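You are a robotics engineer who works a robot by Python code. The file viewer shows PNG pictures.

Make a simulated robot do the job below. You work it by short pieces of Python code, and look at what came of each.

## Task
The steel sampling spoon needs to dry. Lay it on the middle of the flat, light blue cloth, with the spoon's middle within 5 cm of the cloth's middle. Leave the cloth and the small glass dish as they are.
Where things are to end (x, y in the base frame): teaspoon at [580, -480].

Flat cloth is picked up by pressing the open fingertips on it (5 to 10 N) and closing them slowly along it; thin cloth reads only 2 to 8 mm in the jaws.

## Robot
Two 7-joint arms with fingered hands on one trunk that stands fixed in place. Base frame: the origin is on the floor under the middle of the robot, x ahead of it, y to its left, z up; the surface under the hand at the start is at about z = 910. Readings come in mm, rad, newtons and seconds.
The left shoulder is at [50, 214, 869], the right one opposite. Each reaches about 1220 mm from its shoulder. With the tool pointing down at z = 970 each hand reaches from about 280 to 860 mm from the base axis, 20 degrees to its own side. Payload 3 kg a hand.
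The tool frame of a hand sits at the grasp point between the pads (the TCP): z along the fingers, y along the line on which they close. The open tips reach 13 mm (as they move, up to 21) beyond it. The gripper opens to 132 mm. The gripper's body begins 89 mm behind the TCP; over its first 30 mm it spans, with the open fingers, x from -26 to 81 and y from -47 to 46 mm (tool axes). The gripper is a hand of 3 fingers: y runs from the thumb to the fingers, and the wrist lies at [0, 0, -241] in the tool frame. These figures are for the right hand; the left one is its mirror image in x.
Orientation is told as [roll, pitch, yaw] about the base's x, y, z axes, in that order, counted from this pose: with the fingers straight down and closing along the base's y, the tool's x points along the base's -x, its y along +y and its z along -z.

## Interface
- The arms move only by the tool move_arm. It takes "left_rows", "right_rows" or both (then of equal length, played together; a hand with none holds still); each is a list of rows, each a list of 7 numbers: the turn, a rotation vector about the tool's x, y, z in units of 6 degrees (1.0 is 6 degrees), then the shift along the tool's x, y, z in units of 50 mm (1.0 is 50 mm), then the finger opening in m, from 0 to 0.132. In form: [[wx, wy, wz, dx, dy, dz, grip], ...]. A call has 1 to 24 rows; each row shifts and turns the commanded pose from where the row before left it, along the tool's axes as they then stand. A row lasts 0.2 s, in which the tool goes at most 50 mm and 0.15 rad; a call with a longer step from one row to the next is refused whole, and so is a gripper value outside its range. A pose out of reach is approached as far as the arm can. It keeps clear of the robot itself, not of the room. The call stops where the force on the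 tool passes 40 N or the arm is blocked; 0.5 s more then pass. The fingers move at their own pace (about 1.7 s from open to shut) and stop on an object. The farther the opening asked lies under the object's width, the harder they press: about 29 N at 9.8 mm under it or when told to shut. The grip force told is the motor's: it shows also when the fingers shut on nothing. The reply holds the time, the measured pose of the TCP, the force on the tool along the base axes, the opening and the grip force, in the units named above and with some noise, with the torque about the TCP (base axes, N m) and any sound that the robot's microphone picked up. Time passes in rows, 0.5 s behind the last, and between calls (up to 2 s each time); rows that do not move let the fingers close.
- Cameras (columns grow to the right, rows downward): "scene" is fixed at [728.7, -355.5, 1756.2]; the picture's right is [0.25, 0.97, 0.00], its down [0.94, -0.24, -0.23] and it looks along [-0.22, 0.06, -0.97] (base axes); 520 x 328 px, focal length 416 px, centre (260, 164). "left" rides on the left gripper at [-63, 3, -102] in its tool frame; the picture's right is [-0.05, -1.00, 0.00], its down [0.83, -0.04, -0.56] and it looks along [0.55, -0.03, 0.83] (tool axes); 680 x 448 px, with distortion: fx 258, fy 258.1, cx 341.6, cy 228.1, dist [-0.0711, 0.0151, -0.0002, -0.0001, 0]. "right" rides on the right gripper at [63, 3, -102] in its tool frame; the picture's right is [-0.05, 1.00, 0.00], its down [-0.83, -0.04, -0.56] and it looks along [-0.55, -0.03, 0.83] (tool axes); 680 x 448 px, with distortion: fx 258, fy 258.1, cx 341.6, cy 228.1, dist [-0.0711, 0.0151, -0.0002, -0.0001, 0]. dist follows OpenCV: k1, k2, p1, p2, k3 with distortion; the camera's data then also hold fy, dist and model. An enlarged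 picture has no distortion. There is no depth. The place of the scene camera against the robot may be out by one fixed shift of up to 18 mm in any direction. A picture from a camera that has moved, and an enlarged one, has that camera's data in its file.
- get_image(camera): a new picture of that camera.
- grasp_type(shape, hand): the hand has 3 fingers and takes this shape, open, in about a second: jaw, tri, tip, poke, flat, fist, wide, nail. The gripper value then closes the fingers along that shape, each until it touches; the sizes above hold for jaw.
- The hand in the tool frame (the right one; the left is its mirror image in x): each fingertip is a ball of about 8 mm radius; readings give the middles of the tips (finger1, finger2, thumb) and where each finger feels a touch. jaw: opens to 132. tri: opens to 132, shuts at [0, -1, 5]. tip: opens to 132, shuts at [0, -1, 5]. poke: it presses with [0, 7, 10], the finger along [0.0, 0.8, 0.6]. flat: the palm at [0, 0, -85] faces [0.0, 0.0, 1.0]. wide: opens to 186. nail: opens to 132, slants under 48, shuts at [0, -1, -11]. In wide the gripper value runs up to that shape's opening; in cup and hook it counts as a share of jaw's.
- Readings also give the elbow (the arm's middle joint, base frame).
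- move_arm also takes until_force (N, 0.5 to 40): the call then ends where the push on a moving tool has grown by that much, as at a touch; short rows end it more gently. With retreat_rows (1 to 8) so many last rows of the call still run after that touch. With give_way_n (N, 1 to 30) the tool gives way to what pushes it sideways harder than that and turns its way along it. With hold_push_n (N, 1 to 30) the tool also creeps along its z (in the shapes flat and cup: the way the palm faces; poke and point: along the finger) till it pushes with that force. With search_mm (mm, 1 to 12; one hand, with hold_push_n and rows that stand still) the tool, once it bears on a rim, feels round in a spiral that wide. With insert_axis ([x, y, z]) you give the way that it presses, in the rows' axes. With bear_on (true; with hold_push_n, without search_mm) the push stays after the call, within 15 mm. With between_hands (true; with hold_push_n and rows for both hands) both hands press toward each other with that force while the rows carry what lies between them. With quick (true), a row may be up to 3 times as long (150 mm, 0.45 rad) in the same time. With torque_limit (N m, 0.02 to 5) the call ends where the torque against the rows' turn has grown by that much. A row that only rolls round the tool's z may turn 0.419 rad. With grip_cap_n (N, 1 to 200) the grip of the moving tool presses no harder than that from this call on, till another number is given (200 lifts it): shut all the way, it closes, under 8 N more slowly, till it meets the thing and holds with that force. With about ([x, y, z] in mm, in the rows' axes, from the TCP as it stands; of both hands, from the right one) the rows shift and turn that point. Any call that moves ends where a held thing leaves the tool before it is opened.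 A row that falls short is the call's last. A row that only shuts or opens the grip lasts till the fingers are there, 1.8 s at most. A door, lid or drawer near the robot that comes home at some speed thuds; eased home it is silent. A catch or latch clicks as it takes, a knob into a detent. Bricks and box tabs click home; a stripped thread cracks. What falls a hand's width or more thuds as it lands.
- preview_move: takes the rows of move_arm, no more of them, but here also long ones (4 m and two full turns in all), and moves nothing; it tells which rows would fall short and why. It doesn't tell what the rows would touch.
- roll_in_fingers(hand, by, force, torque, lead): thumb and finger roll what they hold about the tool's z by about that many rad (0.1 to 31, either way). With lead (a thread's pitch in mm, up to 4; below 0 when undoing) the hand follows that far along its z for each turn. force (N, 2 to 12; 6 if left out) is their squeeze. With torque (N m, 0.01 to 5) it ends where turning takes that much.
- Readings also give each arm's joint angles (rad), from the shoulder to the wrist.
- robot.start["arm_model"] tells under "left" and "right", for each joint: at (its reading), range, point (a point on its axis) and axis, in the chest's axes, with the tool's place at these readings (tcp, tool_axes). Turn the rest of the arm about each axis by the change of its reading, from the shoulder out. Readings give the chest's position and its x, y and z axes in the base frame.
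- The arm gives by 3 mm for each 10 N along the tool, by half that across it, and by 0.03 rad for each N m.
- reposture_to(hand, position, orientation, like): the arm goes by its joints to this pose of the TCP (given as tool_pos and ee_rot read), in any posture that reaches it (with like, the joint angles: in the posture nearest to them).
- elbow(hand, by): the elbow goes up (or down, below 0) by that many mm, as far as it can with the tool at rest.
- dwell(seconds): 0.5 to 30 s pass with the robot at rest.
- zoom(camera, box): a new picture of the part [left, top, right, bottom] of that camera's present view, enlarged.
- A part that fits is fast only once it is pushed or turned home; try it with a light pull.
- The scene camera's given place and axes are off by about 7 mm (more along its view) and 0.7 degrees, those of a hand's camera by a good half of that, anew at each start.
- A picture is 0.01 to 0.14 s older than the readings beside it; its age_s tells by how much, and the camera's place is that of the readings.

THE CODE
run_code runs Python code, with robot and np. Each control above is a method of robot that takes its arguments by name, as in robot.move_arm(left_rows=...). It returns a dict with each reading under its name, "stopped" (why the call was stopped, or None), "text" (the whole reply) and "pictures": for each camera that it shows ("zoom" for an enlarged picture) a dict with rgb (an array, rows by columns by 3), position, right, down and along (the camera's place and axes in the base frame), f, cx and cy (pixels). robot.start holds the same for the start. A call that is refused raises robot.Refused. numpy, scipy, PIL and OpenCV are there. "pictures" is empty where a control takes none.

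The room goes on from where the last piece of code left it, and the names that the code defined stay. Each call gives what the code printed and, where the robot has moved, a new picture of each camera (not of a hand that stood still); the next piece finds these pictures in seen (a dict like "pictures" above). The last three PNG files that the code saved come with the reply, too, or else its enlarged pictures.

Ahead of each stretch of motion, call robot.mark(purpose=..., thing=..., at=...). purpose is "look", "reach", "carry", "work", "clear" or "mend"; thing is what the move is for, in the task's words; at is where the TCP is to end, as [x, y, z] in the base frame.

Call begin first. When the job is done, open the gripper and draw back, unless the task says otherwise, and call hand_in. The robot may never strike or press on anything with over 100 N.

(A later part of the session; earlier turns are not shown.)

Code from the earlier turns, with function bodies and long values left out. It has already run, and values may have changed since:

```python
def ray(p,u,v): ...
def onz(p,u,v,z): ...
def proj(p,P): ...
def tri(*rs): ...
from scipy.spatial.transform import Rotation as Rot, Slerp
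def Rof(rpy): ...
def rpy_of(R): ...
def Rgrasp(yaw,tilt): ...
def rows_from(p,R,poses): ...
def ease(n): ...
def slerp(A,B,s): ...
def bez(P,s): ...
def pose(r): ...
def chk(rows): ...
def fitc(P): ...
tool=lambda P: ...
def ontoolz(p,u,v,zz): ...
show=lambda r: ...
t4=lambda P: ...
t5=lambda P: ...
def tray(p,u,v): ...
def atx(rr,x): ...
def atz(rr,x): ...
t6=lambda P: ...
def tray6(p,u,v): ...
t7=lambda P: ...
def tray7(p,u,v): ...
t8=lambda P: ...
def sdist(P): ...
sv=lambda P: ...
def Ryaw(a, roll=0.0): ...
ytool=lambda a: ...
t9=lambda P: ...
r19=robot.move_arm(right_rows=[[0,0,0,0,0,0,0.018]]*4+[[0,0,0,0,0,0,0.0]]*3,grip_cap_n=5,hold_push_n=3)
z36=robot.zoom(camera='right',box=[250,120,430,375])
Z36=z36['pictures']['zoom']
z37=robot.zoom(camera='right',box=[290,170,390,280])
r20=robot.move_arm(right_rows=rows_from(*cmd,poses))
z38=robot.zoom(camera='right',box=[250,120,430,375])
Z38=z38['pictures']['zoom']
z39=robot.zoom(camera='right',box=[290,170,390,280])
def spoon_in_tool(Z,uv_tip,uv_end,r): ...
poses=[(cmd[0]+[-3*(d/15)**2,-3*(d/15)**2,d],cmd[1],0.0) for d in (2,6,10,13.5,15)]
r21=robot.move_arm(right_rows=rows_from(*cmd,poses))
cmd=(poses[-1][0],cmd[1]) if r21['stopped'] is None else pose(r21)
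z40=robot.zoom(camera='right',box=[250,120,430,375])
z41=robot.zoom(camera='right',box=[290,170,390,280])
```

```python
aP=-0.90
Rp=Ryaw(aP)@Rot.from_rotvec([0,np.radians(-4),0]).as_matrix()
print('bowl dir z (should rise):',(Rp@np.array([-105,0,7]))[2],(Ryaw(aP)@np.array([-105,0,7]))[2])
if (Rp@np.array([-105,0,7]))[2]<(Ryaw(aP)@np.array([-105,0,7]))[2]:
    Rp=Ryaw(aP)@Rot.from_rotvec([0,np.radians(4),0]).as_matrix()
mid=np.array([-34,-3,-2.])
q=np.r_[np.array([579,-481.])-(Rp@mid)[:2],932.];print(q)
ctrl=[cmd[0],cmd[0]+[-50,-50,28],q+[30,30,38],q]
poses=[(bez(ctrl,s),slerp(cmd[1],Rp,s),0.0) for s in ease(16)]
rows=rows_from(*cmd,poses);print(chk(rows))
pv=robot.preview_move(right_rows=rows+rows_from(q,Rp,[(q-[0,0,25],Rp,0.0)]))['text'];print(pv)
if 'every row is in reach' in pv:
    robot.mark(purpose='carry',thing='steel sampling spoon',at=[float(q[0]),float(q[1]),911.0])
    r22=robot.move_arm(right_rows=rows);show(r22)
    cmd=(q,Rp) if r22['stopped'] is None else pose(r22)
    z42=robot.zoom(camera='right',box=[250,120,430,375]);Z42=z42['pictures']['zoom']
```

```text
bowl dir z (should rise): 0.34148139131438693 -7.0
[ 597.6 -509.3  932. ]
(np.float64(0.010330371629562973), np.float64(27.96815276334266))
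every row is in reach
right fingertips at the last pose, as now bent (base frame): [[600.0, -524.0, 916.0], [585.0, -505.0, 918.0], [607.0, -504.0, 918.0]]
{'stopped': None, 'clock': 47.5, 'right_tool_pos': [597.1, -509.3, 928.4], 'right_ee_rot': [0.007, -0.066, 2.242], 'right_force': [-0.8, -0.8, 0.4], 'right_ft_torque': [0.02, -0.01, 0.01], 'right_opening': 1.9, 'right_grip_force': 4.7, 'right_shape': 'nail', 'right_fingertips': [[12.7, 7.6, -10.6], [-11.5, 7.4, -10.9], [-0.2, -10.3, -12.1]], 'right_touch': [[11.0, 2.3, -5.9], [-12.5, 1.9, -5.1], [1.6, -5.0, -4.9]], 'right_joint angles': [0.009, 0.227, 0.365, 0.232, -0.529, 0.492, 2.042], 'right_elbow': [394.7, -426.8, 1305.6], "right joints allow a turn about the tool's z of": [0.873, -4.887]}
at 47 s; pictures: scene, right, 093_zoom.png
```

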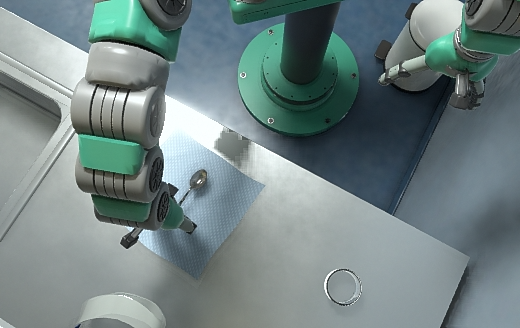

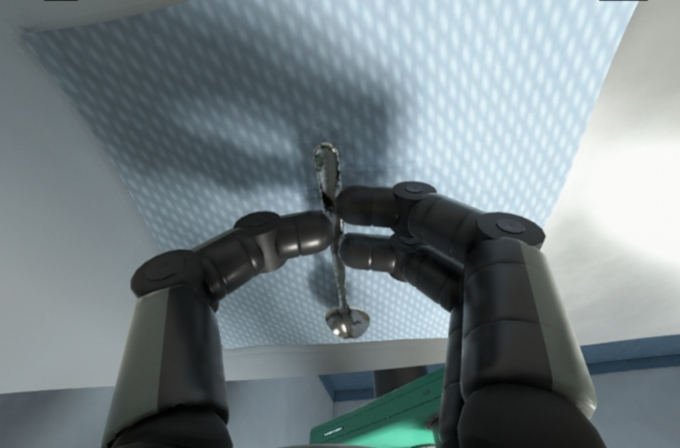

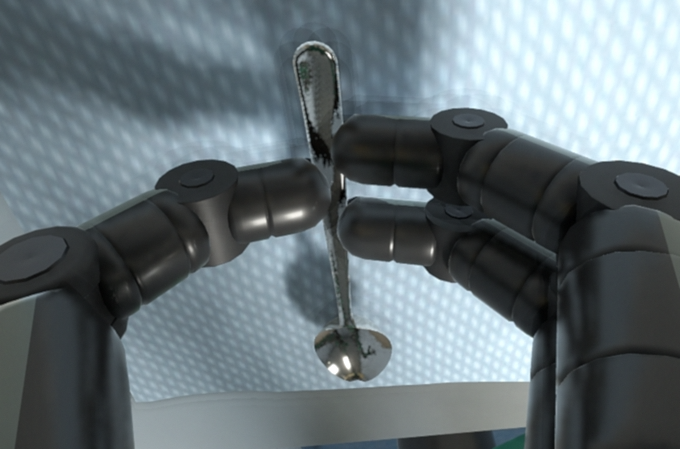

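```python
robot.mark(purpose='carry',thing='steel sampling spoon',at=[597.0,-509.0,912.0])
poses=[(cmd[0]-[0,0,d],Rp,0.0) for d in (4,8,11,13.5,15.3,16.5)]
r23=robot.move_arm(right_rows=rows_from(*cmd,poses),until_force=2.5);show(r23)
cmd=(poses[-1][0],Rp) if r23['stopped'] is None else pose(r23)
z43=robot.zoom(camera='right',box=[250,120,430,375]);Z43=z43['pictures']['zoom']
```

```text
{'stopped': None, 'clock': 49.0, 'right_tool_pos': [598.8, -510.4, 915.2], 'right_ee_rot': [0.007, -0.068, 2.244], 'right_force': [-0.8, 0.0, 0.2], 'right_ft_torque': [0.04, 0.03, 0.02], 'right_opening': 1.9, 'right_grip_force': 5.1, 'right_shape': 'nail', 'right_fingertips': [[12.7, 7.6, -10.6], [-12.4, 6.8, -12.9], [-0.2, -10.3, -12.1]], 'right_touch': [[14.0, 2.7, -4.6], [-9.8, 1.8, -5.9], [2.0, -4.3, -5.2]], 'right_joint angles': [0.014, 0.23, 0.368, 0.237, -0.531, 0.48, 2.044], 'right_elbow': [399.4, -430.2, 1298.5], "right joints allow a turn about the tool's z of": [1.047, -4.887]}
at 49 s; pictures: scene, right, 096_zoom.png
```

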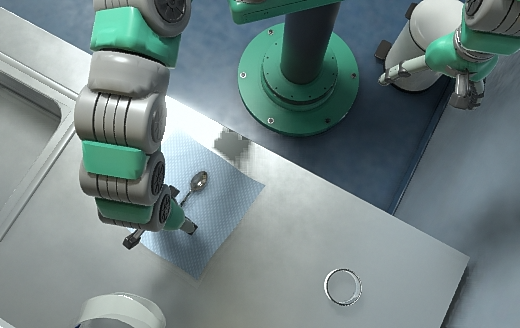

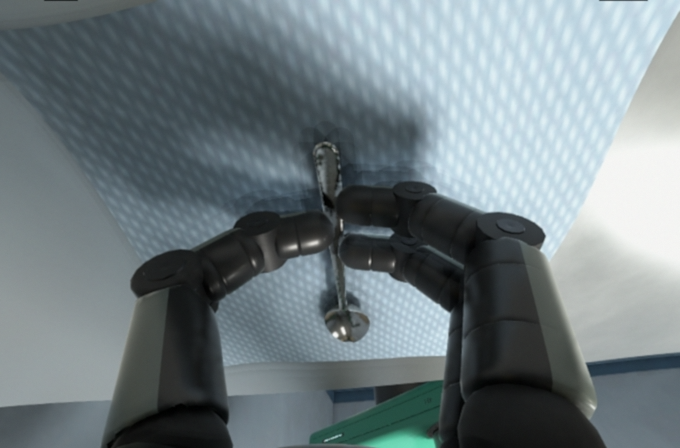

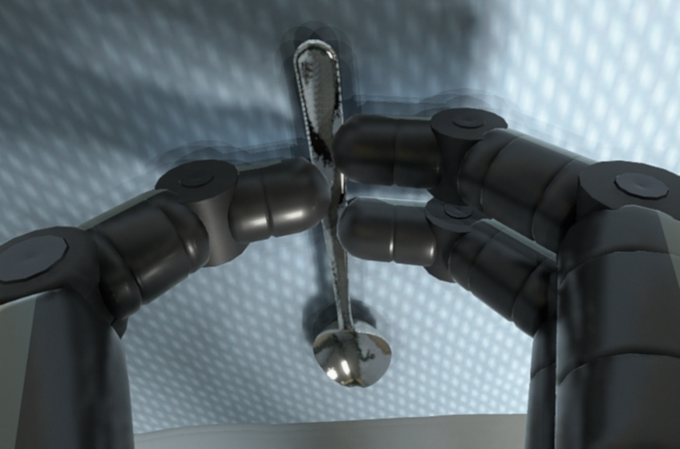

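```python
q=cmd[0]-[0,0,3.3]
robot.mark(purpose='clear',thing='steel sampling spoon',at=[598.8,-510.4,912.0])
poses=[(cmd[0]-[0,0,2],Rp,0.0),(q,Rp,0.0),(q,Rp,0.0),(q,Rp,0.021)]
r24=robot.move_arm(right_rows=rows_from(*cmd,poses));show(r24)
cmd=(q,Rp) if r24['stopped'] is None else pose(r24)
z44=robot.zoom(camera='right',box=[250,120,430,375]);Z44=z44['pictures']['zoom']
```

```text
{'stopped': None, 'clock': 51.0, 'right_tool_pos': [597.5, -509.7, 911.0], 'right_ee_rot': [0.007, -0.068, 2.242], 'right_force': [-0.2, 0.5, -0.2], 'right_mean force': [0.1, 0.0, 0.45], 'right_ft_torque': [-0.01, 0.04, 0.02], 'right_opening': 19.8, 'right_grip_force': 0.0, 'right_shape': 'nail', 'right_fingertips': [[11.4, 17.9, -10.5], [-12.2, 18.1, -11.5], [0.1, -18.9, -12.2]], 'right_joint angles': [0.016, 0.232, 0.37, 0.239, -0.531, 0.476, 2.046], 'right_elbow': [399.2, -431.5, 1298.9], "right joints allow a turn about the tool's z of": [0.873, -4.887]}
at 51 s; pictures: scene, right, 099_zoom.png
```

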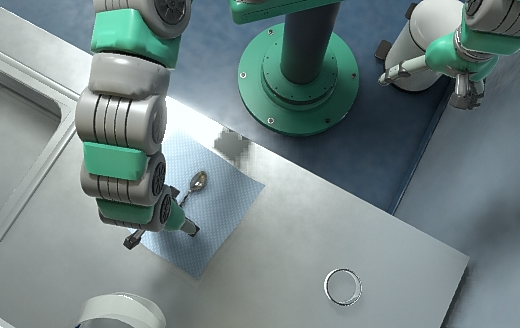

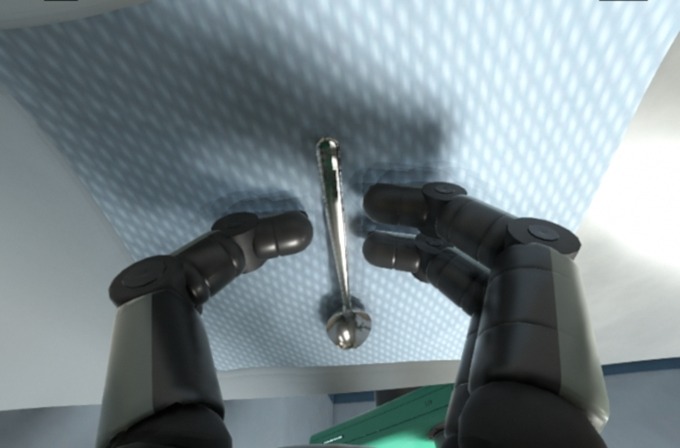

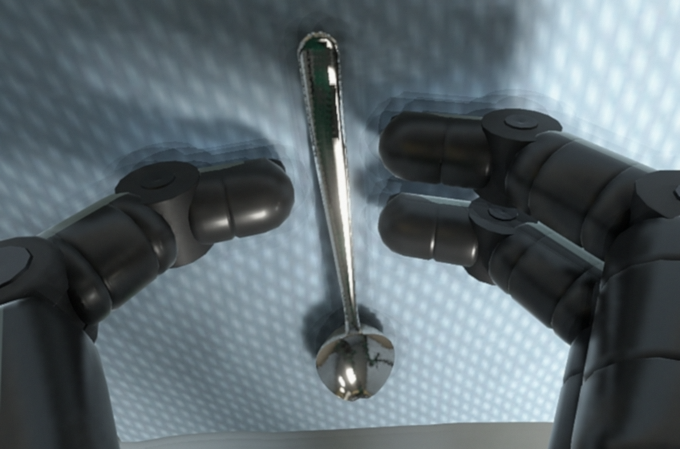

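```python
q=np.array([520,-560,1090.])
ctrl=[cmd[0],cmd[0]+[0,0,90],q+[20,15,-20],q]
Re=Ryaw(-0.9)
poses=[]
for s in ease(11):
    P=bez(ctrl,s);h=P[2]-cmd[0][2]
    poses.append((P,slerp(Rp,Re,s),float(np.clip(0.021+(h-35)*0.001,0.021,0.132))))
rows=rows_from(*cmd,poses);print(chk(rows))
pv=robot.preview_move(right_rows=rows)['text'];print(pv)
if 'every row is in reach' in pv:
    robot.mark(purpose='clear',thing='steel sampling spoon',at=[float(a) for a in q])
    r25=robot.move_arm(right_rows=rows);show(r25)
    z45=robot.zoom(camera='scene',box=[90,110,290,300]);Z45=z45['pictures']['zoom']
    z46=robot.zoom(camera='scene',box=[285,235,375,315]);Z46=z46['pictures']['zoom']
```

```text
(np.float64(0.009935450009248276), np.float64(32.16715071929206))
every row is in reach
right fingertips at the last pose, as now bent (base frame): [[514.0, -581.0, 1100.0], [499.0, -562.0, 1100.0], [535.0, -548.0, 1101.0]]
{'stopped': None, 'clock': 53.6, 'right_tool_pos': [520.9, -560.3, 1087.8], 'right_ee_rot': [0.004, 0.003, 2.242], 'right_force': [-0.6, 0.2, -1.2], 'right_ft_torque': [0.0, 0.04, -0.01], 'right_opening': 132.0, 'right_grip_force': 0.1, 'right_shape': 'nail', 'right_fingertips': [[11.5, 74.4, 5.7], [-12.4, 73.8, 5.7], [-0.3, -76.0, 3.6]], 'right_joint angles': [0.101, 0.148, 0.323, 0.206, -0.586, 0.581, 1.943], 'right_elbow': [304.4, -434.0, 1398.0], "right joints allow a turn about the tool's z of": [1.047, -4.887]}
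at 54 s; pictures: scene, right, 103_zoom.png, 104_zoom.png
```

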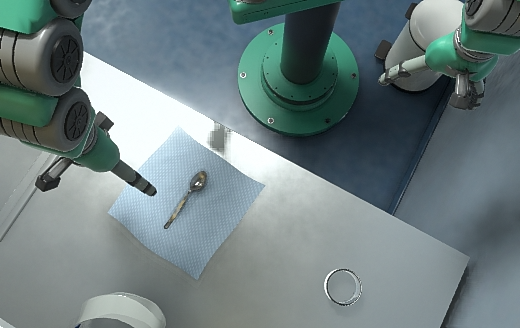

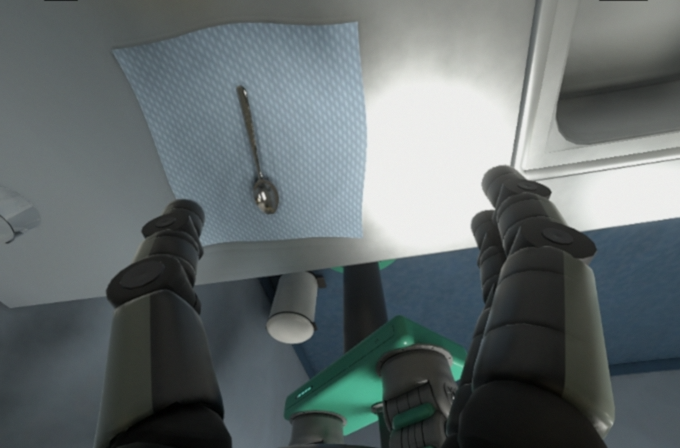

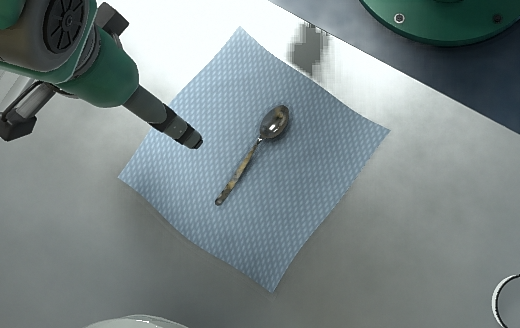

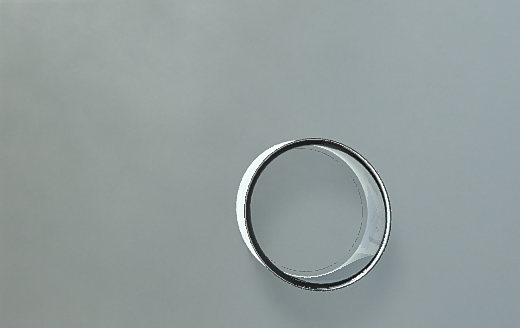

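```python
C=np.mean([onz(Z45,*a,911) for a in [(240,26),(390,129),(273,293),(118,178)]],0)
M=(onz(Z45,285,105,918)+onz(Z45,217,205,913))/2
print('scene: cloth',C,'spoon',M,'apart',np.linalg.norm((C-M)[:2]))
Hh=seen['right'];M2=(onz(Hh,269,213,918)+onz(Hh,241,86,913))/2
print('hand camera: spoon',M2,'from target',np.linalg.norm(M2[:2]-[580,-480]))
```

```text
scene: cloth [ 573.4 -468.7  911. ] spoon [ 573.9 -472.8  915.5] apart 4.177253092486233
hand camera: spoon [ 581.  -486.3  915.5] from target 6.340018197604336
at 54 s; pictures: none, as the robot has not moved
```

Request:
hand_in()

```text
Handed in.
```

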